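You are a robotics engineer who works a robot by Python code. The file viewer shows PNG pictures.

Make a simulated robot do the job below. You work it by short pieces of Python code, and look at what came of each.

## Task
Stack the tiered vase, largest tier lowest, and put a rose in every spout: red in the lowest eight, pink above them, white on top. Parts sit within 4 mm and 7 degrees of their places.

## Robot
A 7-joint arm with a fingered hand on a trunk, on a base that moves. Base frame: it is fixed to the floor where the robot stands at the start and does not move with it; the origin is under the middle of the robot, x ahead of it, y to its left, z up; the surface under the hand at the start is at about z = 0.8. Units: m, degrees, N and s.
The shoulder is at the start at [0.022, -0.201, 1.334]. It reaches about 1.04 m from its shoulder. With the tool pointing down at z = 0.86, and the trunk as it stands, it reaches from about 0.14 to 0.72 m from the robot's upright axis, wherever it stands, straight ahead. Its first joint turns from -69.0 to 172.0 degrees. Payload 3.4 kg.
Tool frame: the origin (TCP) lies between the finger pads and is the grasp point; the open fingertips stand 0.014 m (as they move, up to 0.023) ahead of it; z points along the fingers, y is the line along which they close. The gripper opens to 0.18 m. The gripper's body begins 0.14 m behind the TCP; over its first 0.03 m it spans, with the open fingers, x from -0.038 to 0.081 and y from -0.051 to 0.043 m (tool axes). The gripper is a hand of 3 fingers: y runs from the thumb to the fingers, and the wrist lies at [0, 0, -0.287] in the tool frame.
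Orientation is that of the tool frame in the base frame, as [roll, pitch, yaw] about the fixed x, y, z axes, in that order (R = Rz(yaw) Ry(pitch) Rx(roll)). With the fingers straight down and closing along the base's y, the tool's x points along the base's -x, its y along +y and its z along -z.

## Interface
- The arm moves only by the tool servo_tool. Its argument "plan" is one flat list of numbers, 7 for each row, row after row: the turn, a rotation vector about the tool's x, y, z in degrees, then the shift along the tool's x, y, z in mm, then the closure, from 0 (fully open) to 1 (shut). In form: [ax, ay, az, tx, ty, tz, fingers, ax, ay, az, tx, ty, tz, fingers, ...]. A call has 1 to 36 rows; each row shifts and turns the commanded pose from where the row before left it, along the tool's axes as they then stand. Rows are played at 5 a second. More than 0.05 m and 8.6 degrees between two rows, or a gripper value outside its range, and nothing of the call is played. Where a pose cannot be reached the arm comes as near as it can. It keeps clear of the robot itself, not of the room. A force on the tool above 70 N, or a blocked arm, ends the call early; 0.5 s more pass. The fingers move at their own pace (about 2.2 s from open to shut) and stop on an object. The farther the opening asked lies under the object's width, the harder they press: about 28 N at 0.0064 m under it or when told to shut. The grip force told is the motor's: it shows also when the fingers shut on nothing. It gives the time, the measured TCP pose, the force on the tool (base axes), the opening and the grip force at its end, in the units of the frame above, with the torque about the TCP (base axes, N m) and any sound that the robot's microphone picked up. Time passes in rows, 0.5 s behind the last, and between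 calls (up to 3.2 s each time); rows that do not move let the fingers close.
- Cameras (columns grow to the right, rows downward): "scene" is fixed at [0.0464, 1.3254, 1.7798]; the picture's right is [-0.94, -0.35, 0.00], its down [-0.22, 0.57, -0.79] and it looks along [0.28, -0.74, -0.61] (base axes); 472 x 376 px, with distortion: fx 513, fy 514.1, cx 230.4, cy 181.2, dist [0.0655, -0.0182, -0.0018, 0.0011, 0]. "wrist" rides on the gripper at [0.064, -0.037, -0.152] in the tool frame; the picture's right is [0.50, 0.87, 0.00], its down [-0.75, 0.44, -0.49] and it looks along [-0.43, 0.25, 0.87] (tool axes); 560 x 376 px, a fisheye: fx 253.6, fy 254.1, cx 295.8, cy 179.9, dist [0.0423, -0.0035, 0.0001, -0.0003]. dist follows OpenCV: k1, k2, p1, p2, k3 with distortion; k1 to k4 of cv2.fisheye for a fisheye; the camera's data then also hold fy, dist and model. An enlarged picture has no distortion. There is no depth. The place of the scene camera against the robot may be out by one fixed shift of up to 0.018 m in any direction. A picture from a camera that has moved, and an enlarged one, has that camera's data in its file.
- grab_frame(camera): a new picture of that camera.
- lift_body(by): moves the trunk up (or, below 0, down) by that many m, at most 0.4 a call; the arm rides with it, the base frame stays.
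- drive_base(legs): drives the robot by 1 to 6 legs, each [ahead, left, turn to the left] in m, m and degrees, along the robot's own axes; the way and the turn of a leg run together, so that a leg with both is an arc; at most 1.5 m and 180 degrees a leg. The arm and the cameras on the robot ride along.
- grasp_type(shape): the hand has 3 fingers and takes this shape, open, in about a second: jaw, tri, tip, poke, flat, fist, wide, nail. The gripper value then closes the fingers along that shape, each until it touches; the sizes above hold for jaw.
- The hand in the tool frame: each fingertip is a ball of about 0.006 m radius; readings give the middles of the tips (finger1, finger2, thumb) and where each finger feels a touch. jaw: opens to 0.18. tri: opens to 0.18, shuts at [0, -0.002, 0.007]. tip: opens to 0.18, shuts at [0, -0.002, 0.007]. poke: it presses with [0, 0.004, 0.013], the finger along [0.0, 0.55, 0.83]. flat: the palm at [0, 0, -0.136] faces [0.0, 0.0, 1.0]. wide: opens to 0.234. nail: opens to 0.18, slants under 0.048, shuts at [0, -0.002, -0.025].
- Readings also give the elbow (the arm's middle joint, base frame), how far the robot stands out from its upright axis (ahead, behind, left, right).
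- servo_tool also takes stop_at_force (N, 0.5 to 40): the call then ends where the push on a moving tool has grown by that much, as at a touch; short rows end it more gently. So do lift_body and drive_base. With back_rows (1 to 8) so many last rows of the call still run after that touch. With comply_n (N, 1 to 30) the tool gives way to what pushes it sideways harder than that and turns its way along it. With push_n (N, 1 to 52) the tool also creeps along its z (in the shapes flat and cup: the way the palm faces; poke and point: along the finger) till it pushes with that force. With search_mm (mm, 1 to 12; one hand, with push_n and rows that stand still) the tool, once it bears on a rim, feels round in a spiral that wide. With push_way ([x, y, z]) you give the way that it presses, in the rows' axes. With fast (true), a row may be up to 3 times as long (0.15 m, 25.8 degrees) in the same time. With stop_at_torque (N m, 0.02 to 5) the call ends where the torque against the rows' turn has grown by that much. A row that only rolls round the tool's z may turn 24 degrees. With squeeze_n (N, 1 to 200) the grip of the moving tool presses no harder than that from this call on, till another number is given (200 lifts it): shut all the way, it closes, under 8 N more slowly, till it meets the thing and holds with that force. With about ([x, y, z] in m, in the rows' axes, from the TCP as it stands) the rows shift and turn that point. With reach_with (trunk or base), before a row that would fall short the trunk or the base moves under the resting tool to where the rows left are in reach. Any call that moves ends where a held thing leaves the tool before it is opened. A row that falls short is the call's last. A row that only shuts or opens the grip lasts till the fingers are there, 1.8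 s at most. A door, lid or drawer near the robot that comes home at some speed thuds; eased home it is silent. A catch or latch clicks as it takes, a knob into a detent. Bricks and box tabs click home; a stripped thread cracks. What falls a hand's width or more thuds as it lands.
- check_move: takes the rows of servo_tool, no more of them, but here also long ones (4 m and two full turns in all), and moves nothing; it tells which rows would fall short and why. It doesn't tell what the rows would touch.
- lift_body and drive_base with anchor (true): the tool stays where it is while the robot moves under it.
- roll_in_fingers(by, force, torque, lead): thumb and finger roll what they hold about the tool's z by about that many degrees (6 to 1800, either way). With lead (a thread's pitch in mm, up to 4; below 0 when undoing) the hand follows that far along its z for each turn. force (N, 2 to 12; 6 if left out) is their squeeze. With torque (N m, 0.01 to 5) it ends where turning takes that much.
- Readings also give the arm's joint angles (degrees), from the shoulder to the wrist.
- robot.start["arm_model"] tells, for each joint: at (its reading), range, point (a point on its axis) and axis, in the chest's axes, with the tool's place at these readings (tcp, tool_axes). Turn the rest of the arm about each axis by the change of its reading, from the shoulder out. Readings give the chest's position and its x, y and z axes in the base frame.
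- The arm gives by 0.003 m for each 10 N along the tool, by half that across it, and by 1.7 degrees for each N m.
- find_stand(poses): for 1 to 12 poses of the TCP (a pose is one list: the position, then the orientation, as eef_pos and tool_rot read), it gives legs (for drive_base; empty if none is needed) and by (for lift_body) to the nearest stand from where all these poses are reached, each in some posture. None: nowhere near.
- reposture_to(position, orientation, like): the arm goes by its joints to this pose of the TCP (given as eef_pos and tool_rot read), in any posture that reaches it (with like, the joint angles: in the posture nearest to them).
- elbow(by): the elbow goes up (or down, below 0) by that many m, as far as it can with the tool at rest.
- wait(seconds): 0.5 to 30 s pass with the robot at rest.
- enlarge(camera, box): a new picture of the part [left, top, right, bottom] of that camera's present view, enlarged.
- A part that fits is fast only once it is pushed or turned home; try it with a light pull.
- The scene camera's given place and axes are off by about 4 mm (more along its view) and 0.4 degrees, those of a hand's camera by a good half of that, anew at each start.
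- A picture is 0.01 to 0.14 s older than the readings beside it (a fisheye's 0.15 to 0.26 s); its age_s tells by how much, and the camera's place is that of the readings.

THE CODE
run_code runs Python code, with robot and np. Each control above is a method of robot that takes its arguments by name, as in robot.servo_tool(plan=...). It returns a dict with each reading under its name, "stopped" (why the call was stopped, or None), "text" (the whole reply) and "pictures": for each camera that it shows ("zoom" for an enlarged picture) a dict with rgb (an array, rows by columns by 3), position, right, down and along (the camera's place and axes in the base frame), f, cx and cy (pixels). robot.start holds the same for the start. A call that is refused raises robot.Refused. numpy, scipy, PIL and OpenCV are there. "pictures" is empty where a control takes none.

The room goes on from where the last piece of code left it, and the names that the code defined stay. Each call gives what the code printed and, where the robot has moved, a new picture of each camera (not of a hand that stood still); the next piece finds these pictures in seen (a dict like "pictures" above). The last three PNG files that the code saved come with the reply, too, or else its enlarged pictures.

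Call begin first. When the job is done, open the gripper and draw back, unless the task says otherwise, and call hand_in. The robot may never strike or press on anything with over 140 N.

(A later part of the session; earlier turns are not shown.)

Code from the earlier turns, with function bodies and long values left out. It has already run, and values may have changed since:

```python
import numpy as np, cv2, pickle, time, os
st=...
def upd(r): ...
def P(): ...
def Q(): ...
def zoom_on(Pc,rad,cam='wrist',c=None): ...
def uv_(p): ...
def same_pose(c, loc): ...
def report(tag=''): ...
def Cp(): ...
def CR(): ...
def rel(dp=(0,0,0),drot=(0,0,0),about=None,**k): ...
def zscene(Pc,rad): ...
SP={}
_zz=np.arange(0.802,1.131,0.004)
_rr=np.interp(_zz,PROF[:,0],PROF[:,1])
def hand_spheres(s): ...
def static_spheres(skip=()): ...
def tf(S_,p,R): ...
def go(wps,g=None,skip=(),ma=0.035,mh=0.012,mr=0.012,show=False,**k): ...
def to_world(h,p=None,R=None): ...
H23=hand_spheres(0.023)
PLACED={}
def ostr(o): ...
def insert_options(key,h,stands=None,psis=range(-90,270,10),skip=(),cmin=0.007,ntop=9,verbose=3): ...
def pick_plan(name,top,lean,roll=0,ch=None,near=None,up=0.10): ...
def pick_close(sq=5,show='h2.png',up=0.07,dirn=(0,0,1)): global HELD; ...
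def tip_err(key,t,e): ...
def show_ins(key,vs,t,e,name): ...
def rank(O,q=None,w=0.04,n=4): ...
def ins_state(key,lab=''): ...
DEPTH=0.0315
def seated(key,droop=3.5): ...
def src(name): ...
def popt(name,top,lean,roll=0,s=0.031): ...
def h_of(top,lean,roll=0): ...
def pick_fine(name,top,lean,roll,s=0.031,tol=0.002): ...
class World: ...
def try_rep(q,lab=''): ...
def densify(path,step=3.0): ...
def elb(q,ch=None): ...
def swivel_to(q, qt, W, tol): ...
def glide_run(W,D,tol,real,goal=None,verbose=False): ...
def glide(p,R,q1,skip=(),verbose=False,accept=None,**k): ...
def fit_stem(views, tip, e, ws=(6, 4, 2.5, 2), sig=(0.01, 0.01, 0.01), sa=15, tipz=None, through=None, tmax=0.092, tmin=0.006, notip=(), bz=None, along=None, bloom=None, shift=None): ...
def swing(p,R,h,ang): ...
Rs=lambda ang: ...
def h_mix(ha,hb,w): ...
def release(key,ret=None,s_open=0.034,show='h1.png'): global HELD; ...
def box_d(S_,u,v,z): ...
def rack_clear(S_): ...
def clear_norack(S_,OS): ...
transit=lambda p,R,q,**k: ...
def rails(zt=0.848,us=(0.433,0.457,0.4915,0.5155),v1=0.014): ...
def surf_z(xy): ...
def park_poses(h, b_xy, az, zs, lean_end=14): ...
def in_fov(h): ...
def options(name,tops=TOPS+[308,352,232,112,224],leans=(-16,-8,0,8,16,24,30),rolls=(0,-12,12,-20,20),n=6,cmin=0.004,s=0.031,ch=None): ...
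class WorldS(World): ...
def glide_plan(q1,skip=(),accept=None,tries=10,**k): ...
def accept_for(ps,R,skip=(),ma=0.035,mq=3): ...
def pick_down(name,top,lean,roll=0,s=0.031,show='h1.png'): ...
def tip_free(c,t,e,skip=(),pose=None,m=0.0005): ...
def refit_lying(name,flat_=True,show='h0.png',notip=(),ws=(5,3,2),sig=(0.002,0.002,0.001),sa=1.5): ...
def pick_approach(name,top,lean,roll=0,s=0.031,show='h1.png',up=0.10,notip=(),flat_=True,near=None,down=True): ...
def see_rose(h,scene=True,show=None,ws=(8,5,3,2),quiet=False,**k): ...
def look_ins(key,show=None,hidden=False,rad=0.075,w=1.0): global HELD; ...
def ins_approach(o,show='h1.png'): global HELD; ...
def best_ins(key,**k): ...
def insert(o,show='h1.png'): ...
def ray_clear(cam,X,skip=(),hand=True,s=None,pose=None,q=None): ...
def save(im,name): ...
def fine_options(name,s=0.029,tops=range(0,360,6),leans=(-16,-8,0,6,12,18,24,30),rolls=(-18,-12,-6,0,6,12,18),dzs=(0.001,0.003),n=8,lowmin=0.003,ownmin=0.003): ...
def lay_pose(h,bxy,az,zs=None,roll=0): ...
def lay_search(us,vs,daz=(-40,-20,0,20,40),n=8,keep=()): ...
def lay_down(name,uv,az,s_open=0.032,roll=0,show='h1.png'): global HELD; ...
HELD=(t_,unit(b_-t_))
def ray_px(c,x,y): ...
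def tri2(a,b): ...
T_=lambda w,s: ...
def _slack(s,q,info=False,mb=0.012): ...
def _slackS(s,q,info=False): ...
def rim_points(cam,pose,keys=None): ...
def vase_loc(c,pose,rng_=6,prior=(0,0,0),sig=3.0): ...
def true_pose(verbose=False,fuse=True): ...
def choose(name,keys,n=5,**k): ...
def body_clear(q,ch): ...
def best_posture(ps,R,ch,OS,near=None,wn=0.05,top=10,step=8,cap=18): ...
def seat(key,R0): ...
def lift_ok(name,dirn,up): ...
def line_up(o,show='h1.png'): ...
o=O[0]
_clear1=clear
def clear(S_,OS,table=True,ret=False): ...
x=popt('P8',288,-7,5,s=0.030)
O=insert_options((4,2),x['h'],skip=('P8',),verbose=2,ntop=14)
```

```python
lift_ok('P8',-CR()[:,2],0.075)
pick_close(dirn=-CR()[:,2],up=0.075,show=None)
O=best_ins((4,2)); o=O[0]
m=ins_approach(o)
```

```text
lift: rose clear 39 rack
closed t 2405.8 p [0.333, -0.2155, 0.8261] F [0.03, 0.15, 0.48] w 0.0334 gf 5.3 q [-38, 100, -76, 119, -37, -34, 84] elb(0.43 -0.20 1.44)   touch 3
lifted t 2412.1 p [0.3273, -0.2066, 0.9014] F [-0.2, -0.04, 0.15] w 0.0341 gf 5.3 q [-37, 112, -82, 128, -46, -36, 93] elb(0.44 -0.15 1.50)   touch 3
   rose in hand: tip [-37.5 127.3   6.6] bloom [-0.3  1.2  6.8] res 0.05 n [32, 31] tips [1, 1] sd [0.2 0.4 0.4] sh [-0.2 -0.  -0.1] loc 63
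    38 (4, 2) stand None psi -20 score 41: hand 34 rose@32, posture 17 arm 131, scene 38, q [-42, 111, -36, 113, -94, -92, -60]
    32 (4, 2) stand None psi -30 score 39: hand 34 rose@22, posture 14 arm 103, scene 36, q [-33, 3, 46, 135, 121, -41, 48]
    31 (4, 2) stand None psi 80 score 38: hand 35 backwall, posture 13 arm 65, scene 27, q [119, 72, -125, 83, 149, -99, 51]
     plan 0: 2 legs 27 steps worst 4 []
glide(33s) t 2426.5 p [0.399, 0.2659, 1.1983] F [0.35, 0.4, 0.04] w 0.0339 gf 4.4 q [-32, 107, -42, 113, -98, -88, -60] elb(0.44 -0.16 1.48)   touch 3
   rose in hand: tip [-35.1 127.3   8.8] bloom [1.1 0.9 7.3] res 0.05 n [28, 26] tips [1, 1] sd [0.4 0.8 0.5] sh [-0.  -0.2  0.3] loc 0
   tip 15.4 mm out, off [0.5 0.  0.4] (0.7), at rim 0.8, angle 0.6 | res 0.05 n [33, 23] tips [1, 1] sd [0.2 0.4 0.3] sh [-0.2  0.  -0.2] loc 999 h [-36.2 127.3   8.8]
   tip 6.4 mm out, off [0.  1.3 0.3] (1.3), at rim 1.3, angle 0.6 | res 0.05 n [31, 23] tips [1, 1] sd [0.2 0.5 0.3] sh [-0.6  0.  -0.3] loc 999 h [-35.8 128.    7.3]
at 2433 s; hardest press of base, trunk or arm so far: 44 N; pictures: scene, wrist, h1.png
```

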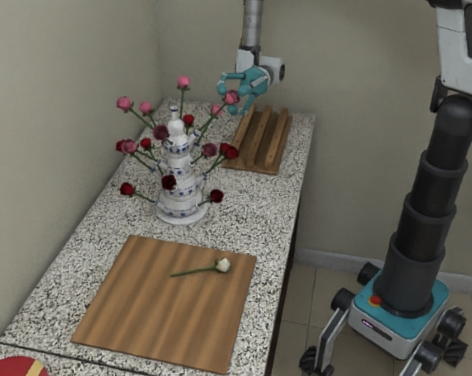

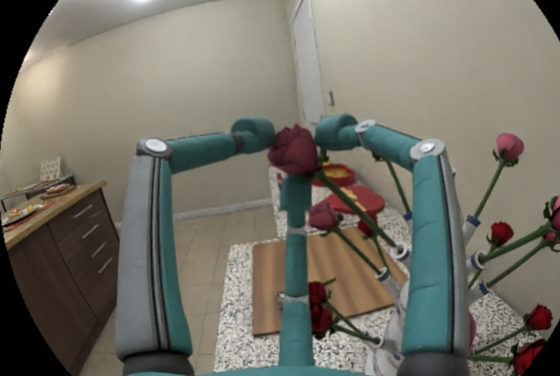

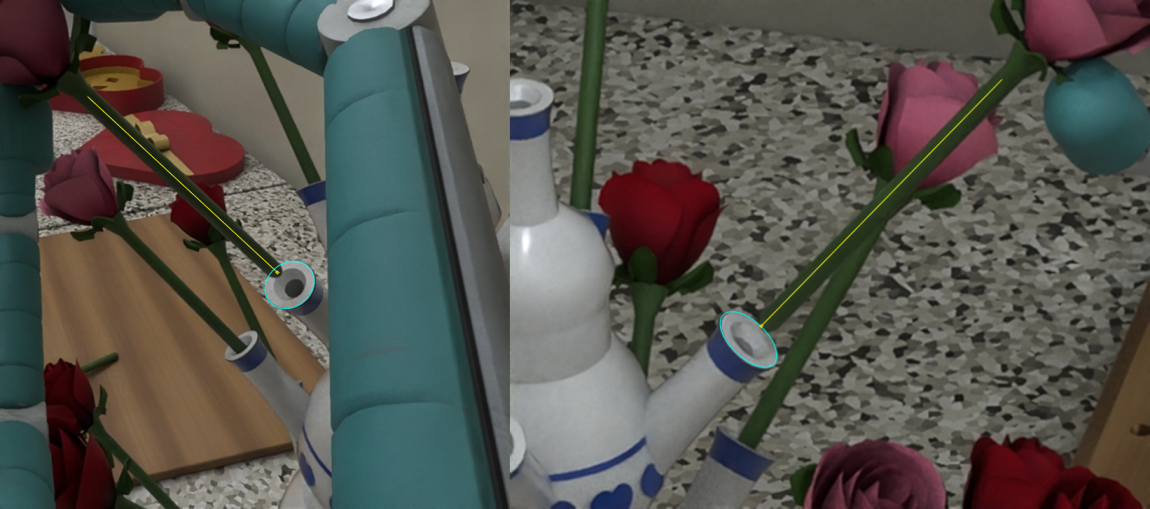

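```python
insert(o)
print(SP[(5,0)])
for pk in [(288,14,10),(12,14,-10),(284,10,0),(16,10,0),(88,28,0),(208,28,0)]:
    x=popt('W',*pk); b=pick_plan('W',*pk); A=tf(hand_spheres(0.031),x['p'],x['R'])
    print(ostr(x),'pad low %.1f'%(((A[:,2]-A[:,3]).min()-0.8105)*1000),'fov %.0f'%in_fov(x['h']),None if b is None else ('posture %.0f arm %.0f'%(b[1],b[4]*1000),b[2].round(0)))
    if b is not None:
        O=insert_options((5,0),x['h'],skip=('W',),verbose=0,ntop=14)
        if O: rank(O,q=b[2],n=1)
```

```text
hand clear 35 rose@32
  enter depth 10.8 lat 1.1 ang 0.2 Fax -0.15 Flat 0.45 w 0.0343 
   tip -9.5 mm out, off [-0.5  1.7 -0.1] (1.8), at rim 1.7, angle 0.1 | res 0.07 n [30, 20] tips [0, 0] sd [0.7 1.8 0.8] sh [-0.2  0.  -0.1] loc 999 h [-35.1 127.7   9.4]
  in depth 29.3 lat 1.4 ang 0.2 Fax -0.23 Flat 0.32 w 0.0334 
  seat 32.5 False depth 32.9 lat 0.2 ang 0.2 Fax -0.34 Flat 0.47 w 0.0332 
  seat 34.0 False depth 33.3 lat 0.9 ang 0.2 Fax 0.77 Flat 0.17 w 0.0334 
   retreat 70: hand 30 arm 117
back t 2457.0 p [0.4446, 0.2077, 1.1208] F [-0.07, 0.09, -0.36] w 0.0562 gf 0.0 q [-39, 96, -39, 96, -106, -90, -52] elb(0.43 -0.20 1.42)   
   placed (4, 2) angle 3.8 tilt 42.8 res 0.05 n [22, 10] sd [0.9 1.  1.  1.1 0.4] loc 999
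(array([0.5634, 0.3142, 1.1305]), array([0., 0., 1.]), 0)
top 288 lean 14 roll 10: 77 rose@11 (low 13 own 10 vis 10) pad low 1.2 fov 220 ('posture 18 arm 62', array([  80.,   33., -104.,   74., -109.,   77., -116.]))
    37 (5, 0) stand None psi 170 score 42: hand 64 vase, posture 19 arm 41, scene 38, q [20, 127, -46, 111, -133, -21, 46]
top 12 lean 14 roll -10: 15 rose@11 (low 13 own 10 vis 10) pad low 1.2 fov 219 ('posture 23 arm 85', array([ 23.,  34., -34., 108.,  31., -92., -26.]))
    38 (5, 0) stand None psi 90 score 41: hand 53 rose@42, posture 17 arm 161, scene 32, q [31, -5, 7, 117, -61, -89, 102]
top 284 lean 10 roll 0: 56 rose@11 (low 13 own 11 vis 8) pad low 1.5 fov 223 ('posture 16 arm 62', array([ 37.,  33., -47.,  98.,  39., -99.,  65.]))
    38 (5, 0) stand None psi 70 score 42: hand 60 rose@41, posture 19 arm 149, scene 8, q [36, -4, 5, 98, -79, -94, -149]
top 16 lean 10 roll 0: 33 rose@11 (low 13 own 11 vis 8) pad low 1.5 fov 223 ('posture 16 arm 62', array([ 37.,  33., -47.,  98.,  39., -99., -27.]))
    40 (5, 0) stand None psi 90 score 43: hand 51 rose@42, posture 23 arm 148, scene 30, q [27, 1, 2, 117, -60, -89, 105]
top 88 lean 28 roll 0: 48 rose@11 (low 11 own 5 vis 13) pad low -2.0 fov 79 ('posture 19 arm 103', array([ 30.,  34., -58., 108.,  15., -96., -87.]))
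    39 (5, 0) stand None psi 170 score 43: hand 57 vase, posture 22 arm 69, scene 39, q [-16, 60, 49, 127, 78, -75, 5]
top 208 lean 28 roll 0: 86 rose@11 (low 11 own 5 vis 12) pad low -2.0 fov 73 ('posture 18 arm 107', array([ 28.,  33., -54., 108.,  13., -97., 150.]))
    38 (5, 0) stand None psi 170 score 43: hand 57 vase, posture 22 arm 69, scene 39, q [-16, 60, 49, 127, 78, -75, -115]
at 2457 s; hardest press of base, trunk or arm so far: 44 N; pictures: scene, wrist, h1.png
```

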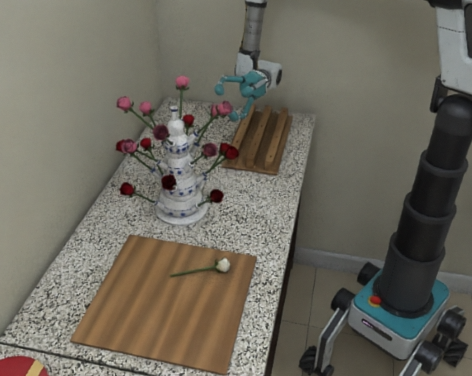

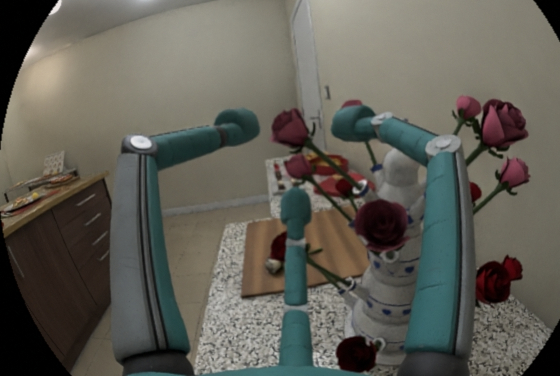

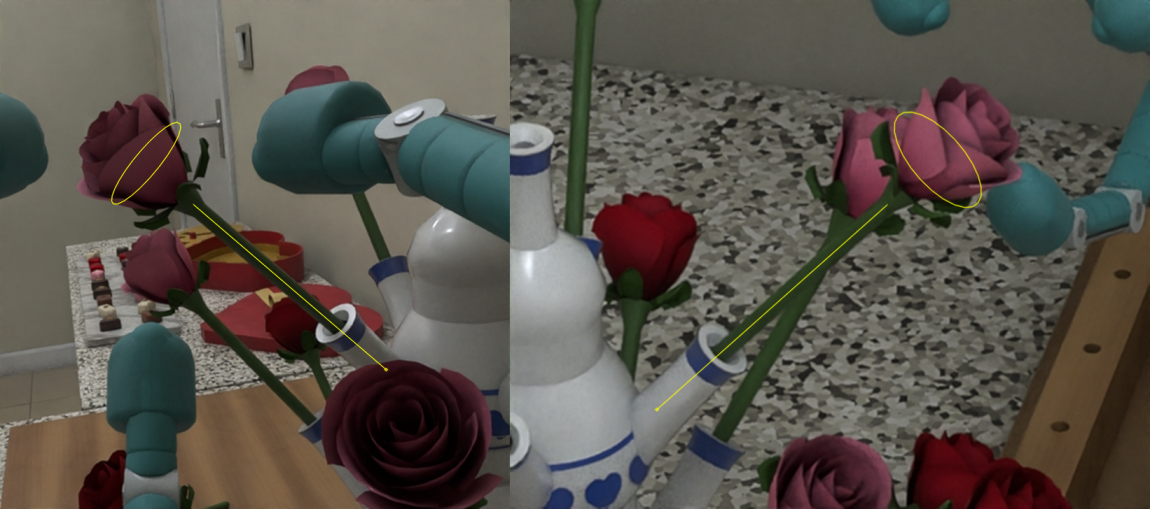

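```python
print(_zz.max(),_rr[-8:].round(4),_zz[-8:].round(4))
pick_approach('W',286,12,6,show='h0.png')
```

```text
1.1300000000000003 [0.012  0.009  0.0091 0.0092 0.0093 0.0093 0.0094 0.0095] [1.102 1.106 1.11  1.114 1.118 1.122 1.126 1.13 ]
     plan 0: 4 legs 61 steps worst -7 []
glide(31s) t 2477.2 p [0.3349, 0.498, 0.9306] F [-0.35, 0.06, 0.5] w 0.051 gf 0.2 q [84, 37, -109, 78, -104, 71, -112] elb(0.42 0.15 1.37)   
   refit: bloom shift [-0.   0.5  0.7] no tip in () {'res': 0.05, 'n': [29, 29], 'tips': [1, 1], 'sd': array([0.4, 0.2, 0.4, 0.2, 0.2]), 'wid': 4.8, 'sh': array([-0.1,  0.1, -0.1])} loc 251
   clear 68 rose@11 low 14 own 10
err [1.4 0.9 0.4] [ 0.1 -0.  -0.2] t 2484.4 p [0.36, 0.4993, 0.8338] F [0.09, 0.19, -0.34] w 0.051 gf 0.1 q [75, 33, -110, 65, -106, 62, -118] elb(0.40 0.16 1.32)   
   off by [-0.1 -0.2  1.2] loc 96
at 2487 s; hardest press of base, trunk or arm so far: 44 N; pictures: scene, wrist, h0.png
```

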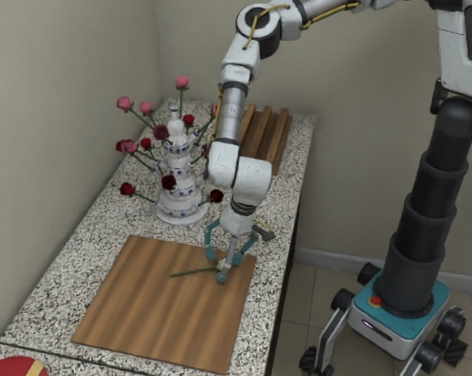

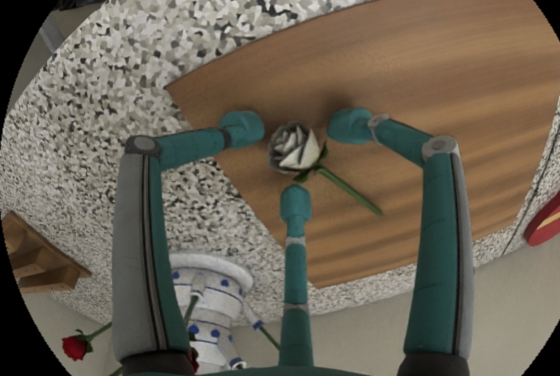

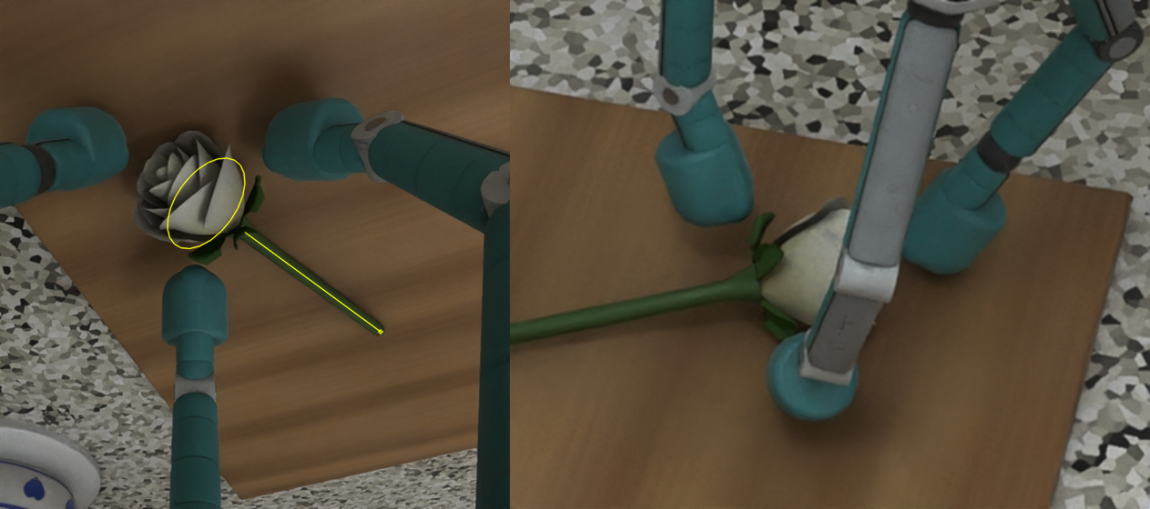

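```python
World.__init__.__defaults__=(None,(),None,'cur',0.06,0.035,0.085)
lift_ok('W',-CR()[:,2],0.09)
pick_close(dirn=-CR()[:,2],up=0.09,show=None)
O=insert_options((5,0),HELD,verbose=0,ntop=24); O=rank([x for x in O if x['arm']>0.08],n=4); o=O[0]
m=ins_approach(o)
```

```text
lift: rose clear 106 rose@11
closed t 2490.9 p [0.3626, 0.4998, 0.8342] F [-0.29, 0.55, 1.01] w 0.0338 gf 4.9 q [75, 33, -110, 64, -106, 62, -118] elb(0.40 0.16 1.32)   touch 3
lifted t 2497.7 p [0.3406, 0.4995, 0.9214] F [-0.15, -0.37, -0.16] w 0.0342 gf 5.3 q [83, 36, -110, 76, -104, 70, -113] elb(0.42 0.15 1.36)   touch 3
   rose in hand: tip [-30.5 123.7  43.1] bloom [-1.   0.8  6.6] res 0.05 n [32, 32] tips [1, 1] sd [0.5 0.2 0.4] sh [ 0.   0.1 -0.1] loc 205
    37 (5, 0) stand None psi 210 score 43: hand 50 rose@43, posture 22 arm 94, scene 44, q [-2, 110, -40, 81, 24, 72, -135]
    37 (5, 0) stand None psi 180 score 43: hand 65 vase, posture 21 arm 86, scene 40, q [12, 126, -47, 101, -132, -41, 45]
    37 (5, 0) stand None psi 70 score 42: hand 61 rose@41, posture 19 arm 149, scene 9, q [36, -3, 5, 99, -79, -94, -149]
    34 (5, 0) stand None psi 80 score 40: hand 66 vase, posture 15 arm 129, scene 14, q [31, 7, -4, 110, -64, -100, -152]
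     plan 0: 2 legs 38 steps worst 1 []
glide(28s) t 2511.6 p [0.5674, 0.3094, 1.3091] F [-0.21, -0.19, 0.09] w 0.0347 gf 5.2 q [4, 109, -42, 82, 20, 70, -133] elb(0.41 -0.20 1.52)   touch 3
   rose in hand: tip [-27.4 123.9  44.3] bloom [1.1 1.  7.2] res 0.05 n [28, 32] tips [1, 1] sd [0.3 0.3 0.4] sh [ 0.3  0.1 -0. ] loc 999
   tip 13.4 mm out, off [-0.1 -1.   0. ] (1.0), at rim 1.2, angle 1.2 | res 0.05 n [31, 30] tips [1, 1] sd [0.3 0.3 0.4] sh [ 0.1  0.1 -0.1] loc 31 h [-27.6 124.9  42. ]
   tip 4.8 mm out, off [-2.4  0.2  0. ] (2.4), at rim 2.4, angle 0.7 | res 0.05 n [32, 32] tips [1, 1] sd [0.3 0.3 0.4] sh [ 0.2 -0.   0.2] loc 36 h [-27.5 123.   42.2]
   tip 5.1 mm out, off [-0.4  0.9  0. ] (1.0), at rim 1.0, angle 0.3 | res 0.05 n [32, 32] tips [1, 1] sd [0.3 0.3 0.4] sh [-0.1 -0.1  0.1] loc 34 h [-26.4 123.7  41.8]
at 2519 s; hardest press of base, trunk or arm so far: 44 N; pictures: scene, wrist, h1.png
```

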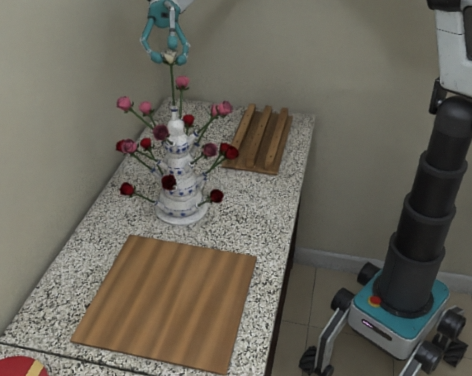

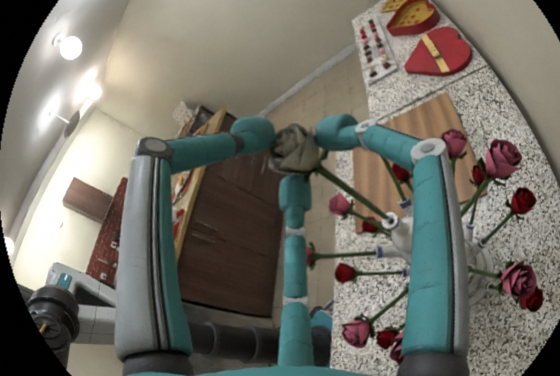

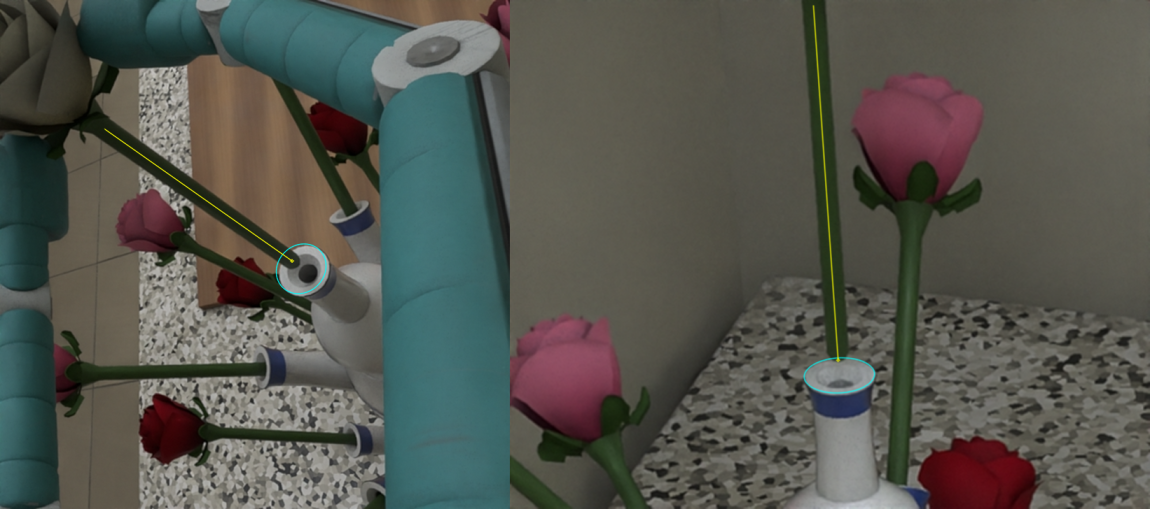

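```python
import inspect
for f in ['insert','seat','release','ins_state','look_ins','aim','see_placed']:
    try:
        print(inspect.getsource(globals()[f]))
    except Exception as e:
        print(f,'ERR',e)
print(o)
print(ins_state((5,0)))
```

```text
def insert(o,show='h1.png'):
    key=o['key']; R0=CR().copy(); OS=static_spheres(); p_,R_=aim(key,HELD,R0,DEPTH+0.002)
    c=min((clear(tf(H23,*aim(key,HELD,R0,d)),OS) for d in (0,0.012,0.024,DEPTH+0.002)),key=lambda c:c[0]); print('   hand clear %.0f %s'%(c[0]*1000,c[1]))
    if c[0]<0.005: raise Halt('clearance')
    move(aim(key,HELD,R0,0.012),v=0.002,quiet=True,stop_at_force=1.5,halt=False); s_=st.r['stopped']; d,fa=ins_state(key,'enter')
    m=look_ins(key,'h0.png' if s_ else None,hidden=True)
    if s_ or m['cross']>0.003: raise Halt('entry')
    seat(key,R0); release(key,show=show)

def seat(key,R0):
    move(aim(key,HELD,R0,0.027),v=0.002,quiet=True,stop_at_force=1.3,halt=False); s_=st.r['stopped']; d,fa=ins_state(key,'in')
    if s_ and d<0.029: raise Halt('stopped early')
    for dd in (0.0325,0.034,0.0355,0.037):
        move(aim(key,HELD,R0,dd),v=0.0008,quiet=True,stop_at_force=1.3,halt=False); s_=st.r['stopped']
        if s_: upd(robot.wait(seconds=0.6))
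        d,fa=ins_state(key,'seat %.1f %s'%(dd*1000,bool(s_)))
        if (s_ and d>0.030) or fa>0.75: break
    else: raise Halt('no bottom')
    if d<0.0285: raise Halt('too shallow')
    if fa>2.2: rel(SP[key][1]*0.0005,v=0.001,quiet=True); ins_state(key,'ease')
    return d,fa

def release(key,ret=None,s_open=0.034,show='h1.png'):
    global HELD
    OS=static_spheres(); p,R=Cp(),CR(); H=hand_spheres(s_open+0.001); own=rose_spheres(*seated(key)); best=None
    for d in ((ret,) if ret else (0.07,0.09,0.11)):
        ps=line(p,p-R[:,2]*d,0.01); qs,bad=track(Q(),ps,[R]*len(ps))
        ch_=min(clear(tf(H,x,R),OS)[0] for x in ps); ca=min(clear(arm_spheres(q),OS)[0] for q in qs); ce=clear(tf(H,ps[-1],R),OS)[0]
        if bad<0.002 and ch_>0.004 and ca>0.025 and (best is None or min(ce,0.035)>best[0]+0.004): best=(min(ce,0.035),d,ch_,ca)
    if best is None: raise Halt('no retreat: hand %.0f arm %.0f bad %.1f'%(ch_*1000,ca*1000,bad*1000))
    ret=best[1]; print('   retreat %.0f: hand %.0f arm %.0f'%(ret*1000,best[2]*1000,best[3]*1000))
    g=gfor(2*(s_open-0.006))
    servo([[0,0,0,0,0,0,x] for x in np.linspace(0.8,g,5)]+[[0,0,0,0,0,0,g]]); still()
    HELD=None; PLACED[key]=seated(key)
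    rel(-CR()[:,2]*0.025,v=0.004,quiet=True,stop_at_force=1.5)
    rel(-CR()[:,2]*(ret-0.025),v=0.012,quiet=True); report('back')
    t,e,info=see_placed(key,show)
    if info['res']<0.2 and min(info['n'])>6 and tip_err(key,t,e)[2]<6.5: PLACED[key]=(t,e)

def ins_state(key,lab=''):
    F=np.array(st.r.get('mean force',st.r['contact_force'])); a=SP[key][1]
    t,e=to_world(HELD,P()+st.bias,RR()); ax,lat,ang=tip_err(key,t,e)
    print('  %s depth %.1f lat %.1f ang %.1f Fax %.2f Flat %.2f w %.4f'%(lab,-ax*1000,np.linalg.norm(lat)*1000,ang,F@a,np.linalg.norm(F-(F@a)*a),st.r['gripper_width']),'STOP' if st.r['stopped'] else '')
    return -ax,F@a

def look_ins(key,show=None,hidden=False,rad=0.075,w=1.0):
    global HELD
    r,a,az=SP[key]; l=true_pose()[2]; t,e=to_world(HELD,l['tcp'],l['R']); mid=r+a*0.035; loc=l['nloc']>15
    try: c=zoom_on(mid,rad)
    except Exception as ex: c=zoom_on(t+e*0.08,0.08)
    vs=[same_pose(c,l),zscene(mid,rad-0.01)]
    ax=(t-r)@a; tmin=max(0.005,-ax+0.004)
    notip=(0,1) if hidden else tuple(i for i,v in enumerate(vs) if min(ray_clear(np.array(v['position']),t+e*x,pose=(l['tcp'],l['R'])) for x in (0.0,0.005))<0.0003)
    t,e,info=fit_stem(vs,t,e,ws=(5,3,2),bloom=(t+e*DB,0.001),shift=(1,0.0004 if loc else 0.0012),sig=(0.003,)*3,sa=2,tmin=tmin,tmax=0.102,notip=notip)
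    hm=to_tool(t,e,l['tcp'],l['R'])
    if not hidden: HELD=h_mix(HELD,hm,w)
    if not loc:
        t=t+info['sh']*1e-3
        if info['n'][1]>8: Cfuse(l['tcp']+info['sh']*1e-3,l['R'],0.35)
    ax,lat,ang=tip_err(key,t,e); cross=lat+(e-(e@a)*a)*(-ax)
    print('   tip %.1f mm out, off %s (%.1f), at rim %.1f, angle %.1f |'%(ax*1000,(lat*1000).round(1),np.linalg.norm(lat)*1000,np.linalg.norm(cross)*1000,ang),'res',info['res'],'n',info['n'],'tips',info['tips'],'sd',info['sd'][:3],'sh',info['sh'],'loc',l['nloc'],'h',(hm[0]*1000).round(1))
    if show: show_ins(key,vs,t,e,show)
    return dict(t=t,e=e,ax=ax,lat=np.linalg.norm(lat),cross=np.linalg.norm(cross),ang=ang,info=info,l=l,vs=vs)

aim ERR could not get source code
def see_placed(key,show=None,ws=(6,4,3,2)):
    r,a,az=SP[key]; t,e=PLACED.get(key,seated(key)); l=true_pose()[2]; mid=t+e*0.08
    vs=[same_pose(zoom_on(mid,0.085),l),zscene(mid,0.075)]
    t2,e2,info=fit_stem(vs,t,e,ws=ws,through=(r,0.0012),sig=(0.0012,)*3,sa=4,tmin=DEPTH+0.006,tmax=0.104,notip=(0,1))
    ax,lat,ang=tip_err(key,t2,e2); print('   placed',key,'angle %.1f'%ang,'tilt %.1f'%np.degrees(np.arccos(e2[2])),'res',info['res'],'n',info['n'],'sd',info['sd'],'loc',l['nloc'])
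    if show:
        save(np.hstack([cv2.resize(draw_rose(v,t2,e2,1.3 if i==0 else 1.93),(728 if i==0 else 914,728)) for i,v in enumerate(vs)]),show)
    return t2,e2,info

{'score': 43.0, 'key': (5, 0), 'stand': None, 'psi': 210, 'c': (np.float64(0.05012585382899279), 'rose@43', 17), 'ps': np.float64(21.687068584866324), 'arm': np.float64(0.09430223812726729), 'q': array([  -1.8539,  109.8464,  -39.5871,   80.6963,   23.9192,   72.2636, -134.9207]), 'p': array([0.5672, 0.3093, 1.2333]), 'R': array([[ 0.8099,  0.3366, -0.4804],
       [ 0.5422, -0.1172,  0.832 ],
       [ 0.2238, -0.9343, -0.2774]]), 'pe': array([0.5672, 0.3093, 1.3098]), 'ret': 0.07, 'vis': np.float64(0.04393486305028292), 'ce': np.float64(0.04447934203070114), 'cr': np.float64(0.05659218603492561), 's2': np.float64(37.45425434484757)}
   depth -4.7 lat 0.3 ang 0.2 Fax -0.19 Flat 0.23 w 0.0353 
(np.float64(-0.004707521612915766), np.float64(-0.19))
at 2519 s; hardest press of base, trunk or arm so far: 44 N; pictures: none, as the robot has not moved
```

```python
key=(5,0)
m=look_ins(key,'h0.png')
R0=CR().copy()
print(SP[key], DEPTH)
```

```text
tip 6.4 mm out, off [-2.3  2.6  0. ] (3.4), at rim 3.5, angle 0.3 | res 0.09 n [33, 32] tips [1, 1] sd [0.3 0.3 0.4] sh [ 0.6  0.2 -0. ] loc 33 h [-26.7 121.6  43.7]
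(array([0.5634, 0.3142, 1.1305]), array([0., 0., 1.]), 0) 0.0315
at 2519 s; hardest press of base, trunk or arm so far: 44 N; pictures: h0.png
```

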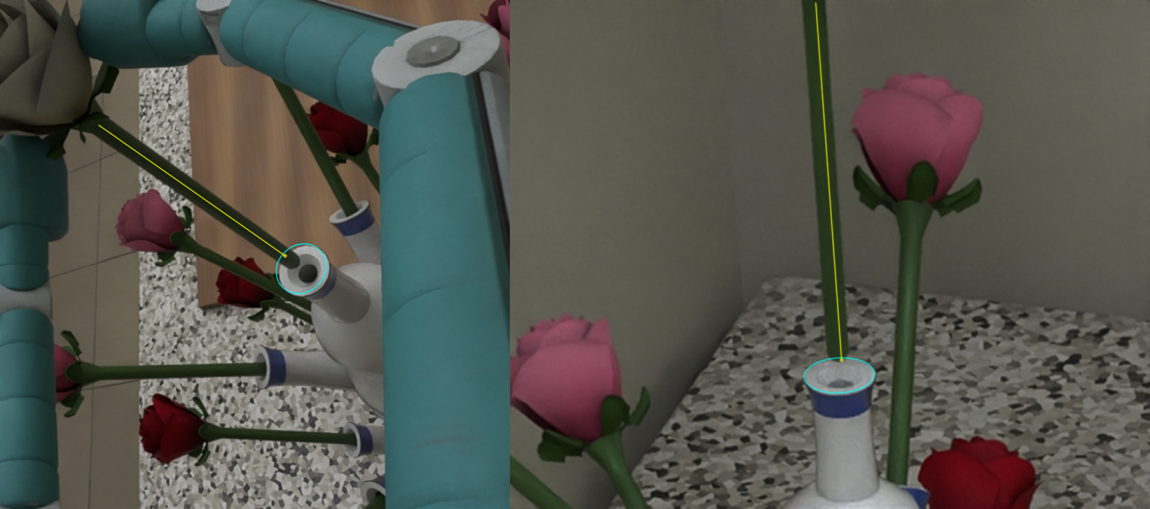

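```python
print(ins_state(key), st.bias)
m=look_ins(key,'h0.png')
print(ins_state(key), st.bias)
print(m['l']['tcp']-P(), m['l'].keys())
```

```text
depth -6.4 lat 2.4 ang 0.2 Fax -0.19 Flat 0.23 w 0.0353 
(np.float64(-0.0064491282525691584), np.float64(-0.19)) [-0.0012  0.0004  0.0002]
   tip 4.9 mm out, off [0.1 0.3 0. ] (0.3), at rim 0.3, angle 0.9 | res 0.06 n [29, 33] tips [1, 1] sd [0.3 0.3 0.4] sh [-0.2 -0.1 -0. ] loc 33 h [-26.3 124.1  41. ]
   depth -4.9 lat 1.0 ang 1.0 Fax -0.19 Flat 0.23 w 0.0353 
(np.float64(-0.00491661437255142), np.float64(-0.19)) [-0.0014  0.0005  0.0002]
[-0.002   0.0008  0.0001] dict_keys(['position', 'right', 'down', 'along', 'f', 'cx', 'cy', 'age_s', 'rgb', 'tcp', 'R', 'cam', 'corrected', 'd', 'nloc', 'tcp0'])
at 2519 s; hardest press of base, trunk or arm so far: 44 N; pictures: h0.png
```

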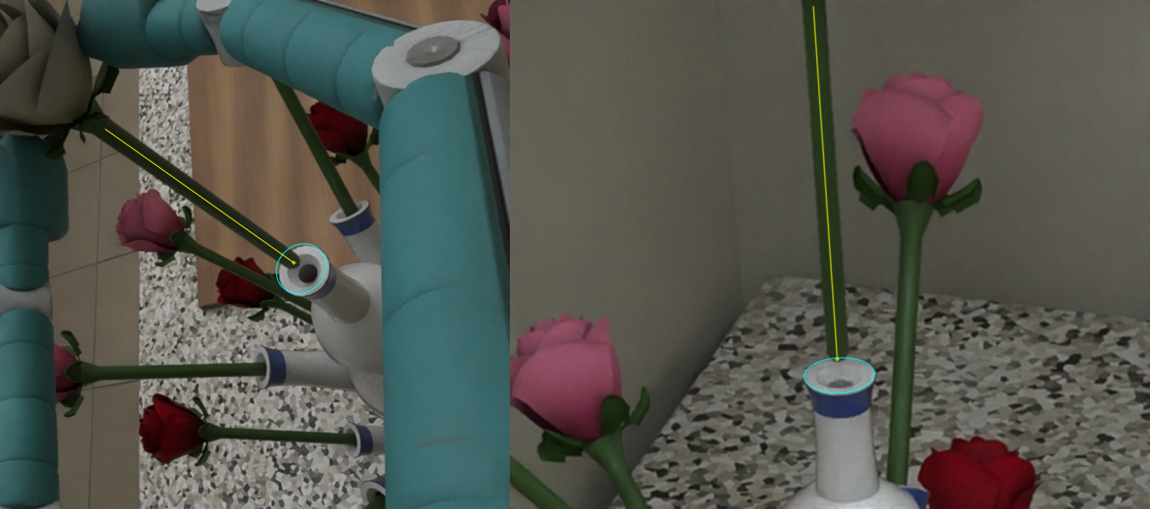

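```python
r,a,az=SP[key]
l=true_pose()[2]
c=same_pose(zoom_on(r+a*0.005,0.025),l); s=zscene(r+a*0.008,0.03)
t,e=to_world(HELD,l['tcp'],l['R'])
show_ins(key,[c,s],t,e,'h0.png')
save(np.hstack([cv2.resize(c['rgb'],(700,700)),cv2.resize(s['rgb'],(int(700*s['rgb'].shape[1]/s['rgb'].shape[0]),700))]),'h1.png')
```

```text
at 2519 s; hardest press of base, trunk or arm so far: 44 N; pictures: h0.png, h1.png
```

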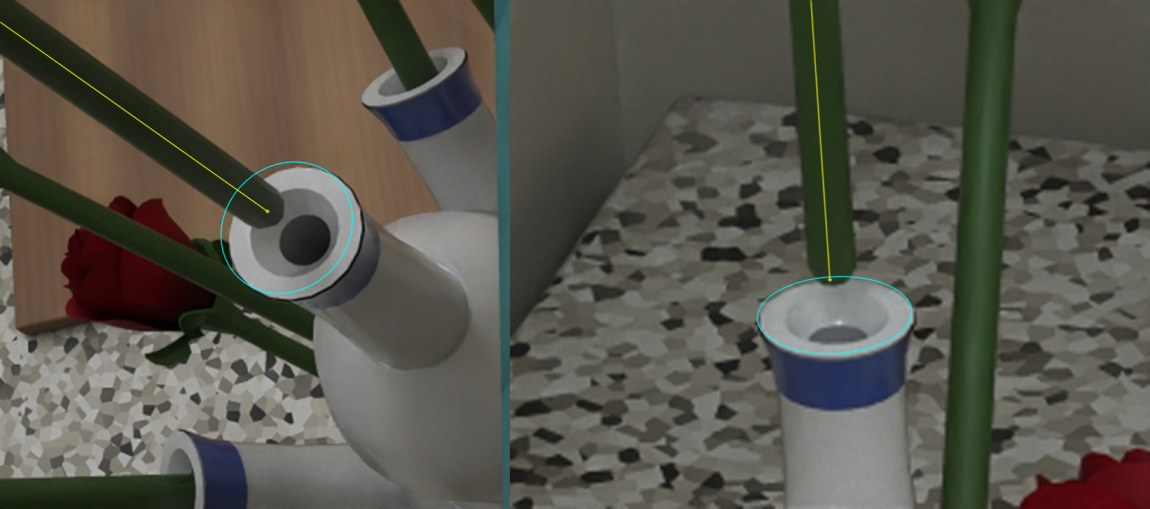

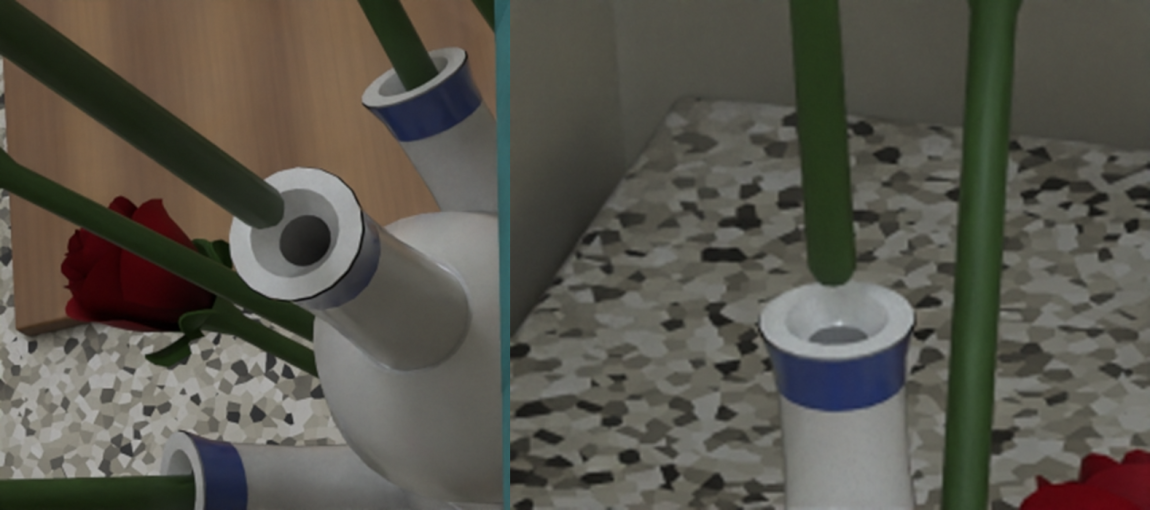

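```python
OS=static_spheres()
c=min((clear(tf(H23,Cp()-a*d,CR()),OS) for d in (0,0.012,0.024,0.04,0.045)),key=lambda c:c[0]); print('hand clear',c)
rel(-a*0.016,v=0.002,quiet=True,stop_at_force=1.5,halt=False); print(st.r['stopped']); ins_state(key,'enter')
l=true_pose()[2]
c=same_pose(zoom_on(r+a*0.005,0.03),l); s=zscene(r+a*0.008,0.04)
save(np.hstack([cv2.resize(c['rgb'],(700,700)),cv2.resize(s['rgb'],(int(700*s['rgb'].shape[1]/s['rgb'].shape[0]),700))]),'h1.png')
```

```text
hand clear (np.float64(0.04522188629401813), 'rose@43', 17)
None
  enter depth 10.5 lat 2.5 ang 1.0 Fax 0.05 Flat 0.06 w 0.0353
at 2523 s; hardest press of base, trunk or arm so far: 44 N; pictures: scene, wrist, h1.png
```

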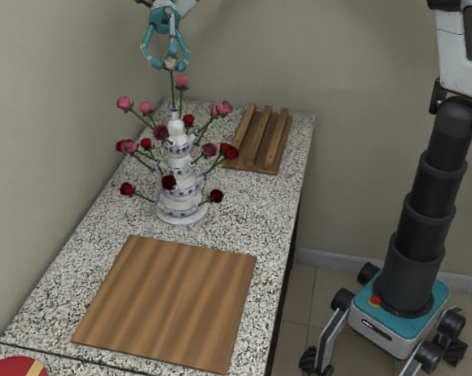

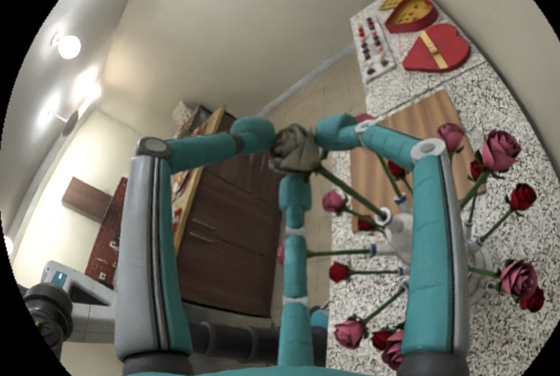

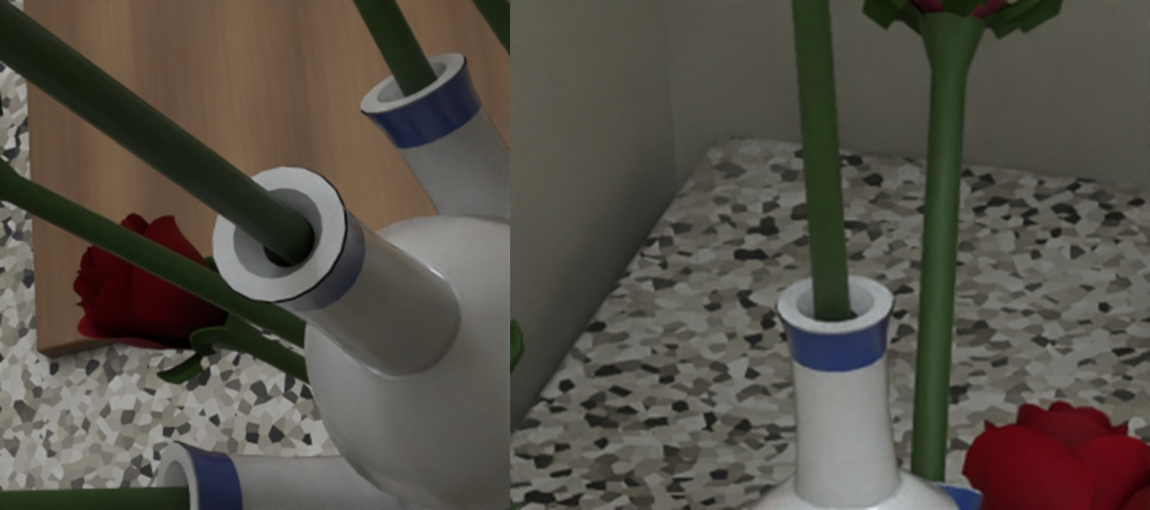

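```python
rel(-a*0.015,v=0.002,quiet=True,stop_at_force=1.3,halt=False); s_=st.r['stopped']; d,fa=ins_state(key,'in'); print(s_)
tot=0.005-0.016-0.015
if not s_:
    for k in range(9):
        rel(-a*(0.003 if k==0 else 0.0015),v=0.0008,quiet=True,stop_at_force=1.3,halt=False); s_=st.r['stopped']
        if s_: upd(robot.wait(seconds=0.6))
        d,fa=ins_state(key,'seat %d %s'%(k,bool(s_)))
        t_,e_=to_world(HELD,Cp(),CR()); print('    cmd depth %.1f'%(-(t_-r)@a*1000))
        if s_ or fa>0.75: break
```

```text
in depth 26.0 lat 2.1 ang 1.0 Fax -0.36 Flat 0.42 w 0.0353 
None
  seat 0 False depth 28.4 lat 2.3 ang 1.0 Fax -0.07 Flat 0.26 w 0.0338 
    cmd depth 28.8
  seat 1 False depth 30.4 lat 1.6 ang 1.0 Fax -0.09 Flat 0.25 w 0.0344 
    cmd depth 30.3
  seat 2 False depth 32.5 lat 1.4 ang 1.0 Fax 0.31 Flat 0.14 w 0.0344 
    cmd depth 31.9
!! t 2536.0 p [0.566, 0.3077, 1.231] F [0.1, 0.1, 1.5] w 0.0344 gf 4.8 q [0, 101, -40, 79, 17, 69, -136] elb(0.42 -0.20 1.46) stopped in row 5: the force on the tool changed by as much a  touch 3
  seat 3 True depth 32.7 lat 0.3 ang 1.0 Fax 2.03 Flat 0.19 w 0.0344 
    cmd depth 32.7
at 2537 s; hardest press of base, trunk or arm so far: 44 N; pictures: scene, wrist
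```

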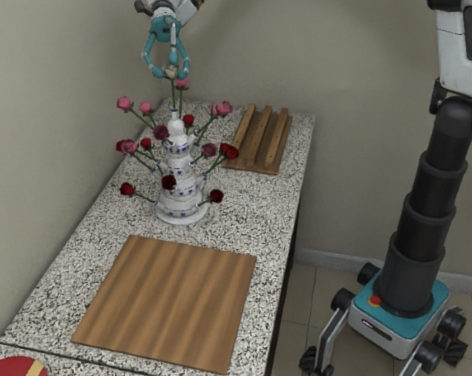

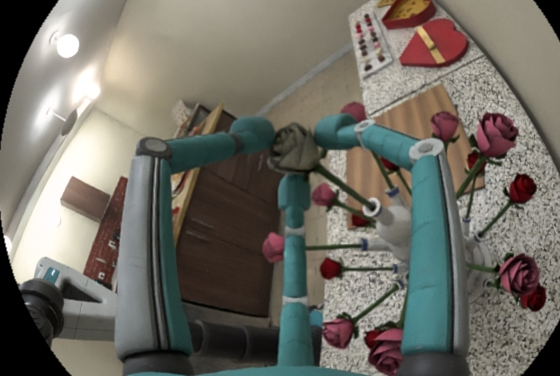

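```python
release(key,show='h1.png')
```

```text
retreat 70: hand 48 arm 93
back t 2546.8 p [0.5999, 0.2504, 1.2504] F [-0.04, 0.08, -0.29] w 0.0564 gf 0.0 q [2, 104, -49, 72, 21, 80, -139] elb(0.42 -0.20 1.48)   
   placed (5, 0) angle 1.5 tilt 1.5 res 0.05 n [23, 23] sd [0.6 0.7 1.2 0.6 0.5] loc 44
at 2547 s; hardest press of base, trunk or arm so far: 44 N; pictures: scene, wrist, h1.png
```

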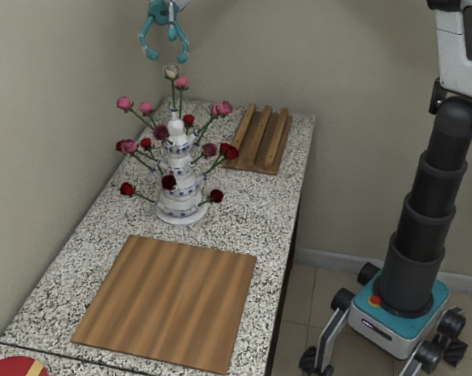

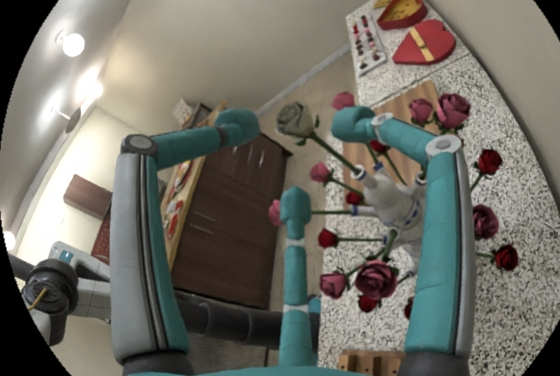

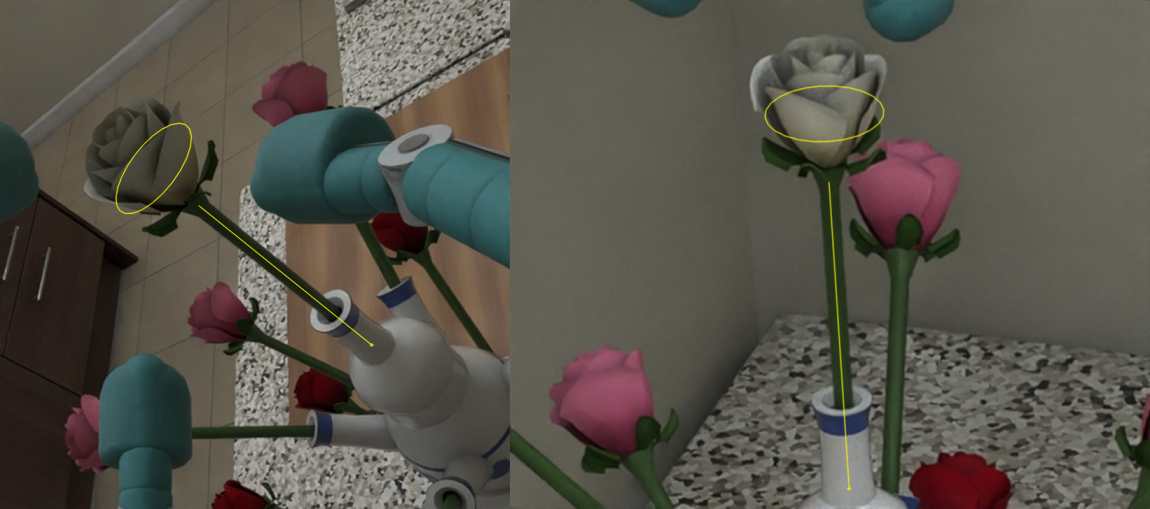

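```python
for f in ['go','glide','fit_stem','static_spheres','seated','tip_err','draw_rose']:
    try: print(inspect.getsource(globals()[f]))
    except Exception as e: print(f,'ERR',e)
print(Cp(),CR(),Q(), uv_(Cp()[:2]))
for k in sorted(PLACED): 
    t,e=PLACED[k]; ax,lat,ang=tip_err(k,t,e); print(k, round(ax*1000,1), round(np.linalg.norm(lat)*1000,1), round(ang,1))
```

```text
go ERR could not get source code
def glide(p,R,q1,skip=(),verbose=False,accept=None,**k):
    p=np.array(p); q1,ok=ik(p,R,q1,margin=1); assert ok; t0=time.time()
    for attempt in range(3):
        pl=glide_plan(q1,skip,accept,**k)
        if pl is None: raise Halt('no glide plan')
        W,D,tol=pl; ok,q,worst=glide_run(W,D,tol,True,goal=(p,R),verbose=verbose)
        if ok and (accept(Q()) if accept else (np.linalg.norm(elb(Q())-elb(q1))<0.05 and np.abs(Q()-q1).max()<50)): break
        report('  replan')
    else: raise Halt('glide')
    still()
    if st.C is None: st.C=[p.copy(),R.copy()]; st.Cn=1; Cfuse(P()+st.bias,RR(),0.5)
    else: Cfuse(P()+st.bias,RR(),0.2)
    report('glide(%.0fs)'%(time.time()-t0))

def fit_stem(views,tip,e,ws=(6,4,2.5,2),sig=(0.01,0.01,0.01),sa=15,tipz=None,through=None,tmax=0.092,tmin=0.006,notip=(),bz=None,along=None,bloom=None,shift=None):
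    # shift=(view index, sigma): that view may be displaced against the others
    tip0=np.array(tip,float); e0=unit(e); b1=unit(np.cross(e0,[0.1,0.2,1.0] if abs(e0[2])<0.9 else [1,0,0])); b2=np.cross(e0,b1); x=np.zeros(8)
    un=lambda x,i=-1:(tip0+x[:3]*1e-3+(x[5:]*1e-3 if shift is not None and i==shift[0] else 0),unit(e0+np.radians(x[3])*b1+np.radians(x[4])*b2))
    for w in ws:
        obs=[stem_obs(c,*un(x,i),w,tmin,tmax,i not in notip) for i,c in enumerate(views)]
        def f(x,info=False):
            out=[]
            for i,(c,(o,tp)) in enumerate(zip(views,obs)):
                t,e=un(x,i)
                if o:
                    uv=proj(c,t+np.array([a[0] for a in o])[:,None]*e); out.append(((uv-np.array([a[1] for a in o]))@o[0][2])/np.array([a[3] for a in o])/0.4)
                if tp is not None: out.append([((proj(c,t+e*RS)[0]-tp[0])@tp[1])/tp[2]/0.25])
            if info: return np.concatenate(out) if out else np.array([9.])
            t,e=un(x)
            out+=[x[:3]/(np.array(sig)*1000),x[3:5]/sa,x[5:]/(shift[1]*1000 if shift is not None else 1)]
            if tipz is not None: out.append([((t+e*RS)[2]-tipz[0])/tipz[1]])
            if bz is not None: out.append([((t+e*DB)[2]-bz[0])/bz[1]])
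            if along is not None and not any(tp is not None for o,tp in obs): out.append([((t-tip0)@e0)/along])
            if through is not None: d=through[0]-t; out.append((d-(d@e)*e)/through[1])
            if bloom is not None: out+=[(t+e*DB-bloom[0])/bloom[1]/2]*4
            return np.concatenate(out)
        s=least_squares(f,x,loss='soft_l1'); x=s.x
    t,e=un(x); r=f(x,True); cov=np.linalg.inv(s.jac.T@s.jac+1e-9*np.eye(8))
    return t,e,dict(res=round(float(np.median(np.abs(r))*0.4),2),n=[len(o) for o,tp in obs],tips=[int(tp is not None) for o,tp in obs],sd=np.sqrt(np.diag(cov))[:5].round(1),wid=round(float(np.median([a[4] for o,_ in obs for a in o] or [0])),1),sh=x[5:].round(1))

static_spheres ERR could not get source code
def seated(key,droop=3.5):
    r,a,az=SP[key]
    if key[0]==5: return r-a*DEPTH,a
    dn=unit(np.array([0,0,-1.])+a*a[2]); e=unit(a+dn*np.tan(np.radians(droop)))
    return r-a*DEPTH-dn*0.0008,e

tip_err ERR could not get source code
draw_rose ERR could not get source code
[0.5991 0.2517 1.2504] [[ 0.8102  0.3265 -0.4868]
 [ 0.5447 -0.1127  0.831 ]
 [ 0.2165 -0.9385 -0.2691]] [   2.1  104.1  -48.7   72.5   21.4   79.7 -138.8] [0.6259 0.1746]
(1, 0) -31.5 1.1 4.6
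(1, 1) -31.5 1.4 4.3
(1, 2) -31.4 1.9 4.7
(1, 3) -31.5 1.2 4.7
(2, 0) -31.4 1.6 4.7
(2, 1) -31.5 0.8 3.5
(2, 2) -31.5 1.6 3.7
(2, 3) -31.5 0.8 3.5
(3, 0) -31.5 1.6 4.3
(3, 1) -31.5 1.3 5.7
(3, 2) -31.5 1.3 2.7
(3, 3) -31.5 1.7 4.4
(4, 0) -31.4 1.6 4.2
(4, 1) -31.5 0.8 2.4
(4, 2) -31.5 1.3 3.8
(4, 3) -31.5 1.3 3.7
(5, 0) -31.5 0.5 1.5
at 2547 s; hardest press of base, trunk or arm so far: 44 N; pictures: none, as the robot has not moved
```

```python
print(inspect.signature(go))
p=Cp()-CR()[:,2]*0.05+np.array([0,0,0.05])
go((p,CR()),v=0.012)
report('clear')
print(World().slack(Q(),True))
l=true_pose()[2]; print(l['nloc'])
C=np.array([0.5636,0.3132,1.02])
s=zscene(C,0.26); save(s['rgb'],'h0.png'); print(s['rgb'].shape)
```

```text
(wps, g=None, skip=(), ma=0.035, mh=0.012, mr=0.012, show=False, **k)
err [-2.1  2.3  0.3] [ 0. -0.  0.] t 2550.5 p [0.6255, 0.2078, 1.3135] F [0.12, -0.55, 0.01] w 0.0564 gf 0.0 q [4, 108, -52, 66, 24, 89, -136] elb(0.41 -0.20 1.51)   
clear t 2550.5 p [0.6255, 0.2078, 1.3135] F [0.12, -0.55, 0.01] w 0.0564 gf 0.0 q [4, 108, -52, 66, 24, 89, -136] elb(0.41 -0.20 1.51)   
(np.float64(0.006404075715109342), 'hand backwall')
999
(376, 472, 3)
at 2550 s; hardest press of base, trunk or arm so far: 44 N; pictures: scene, wrist, h0.png
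```

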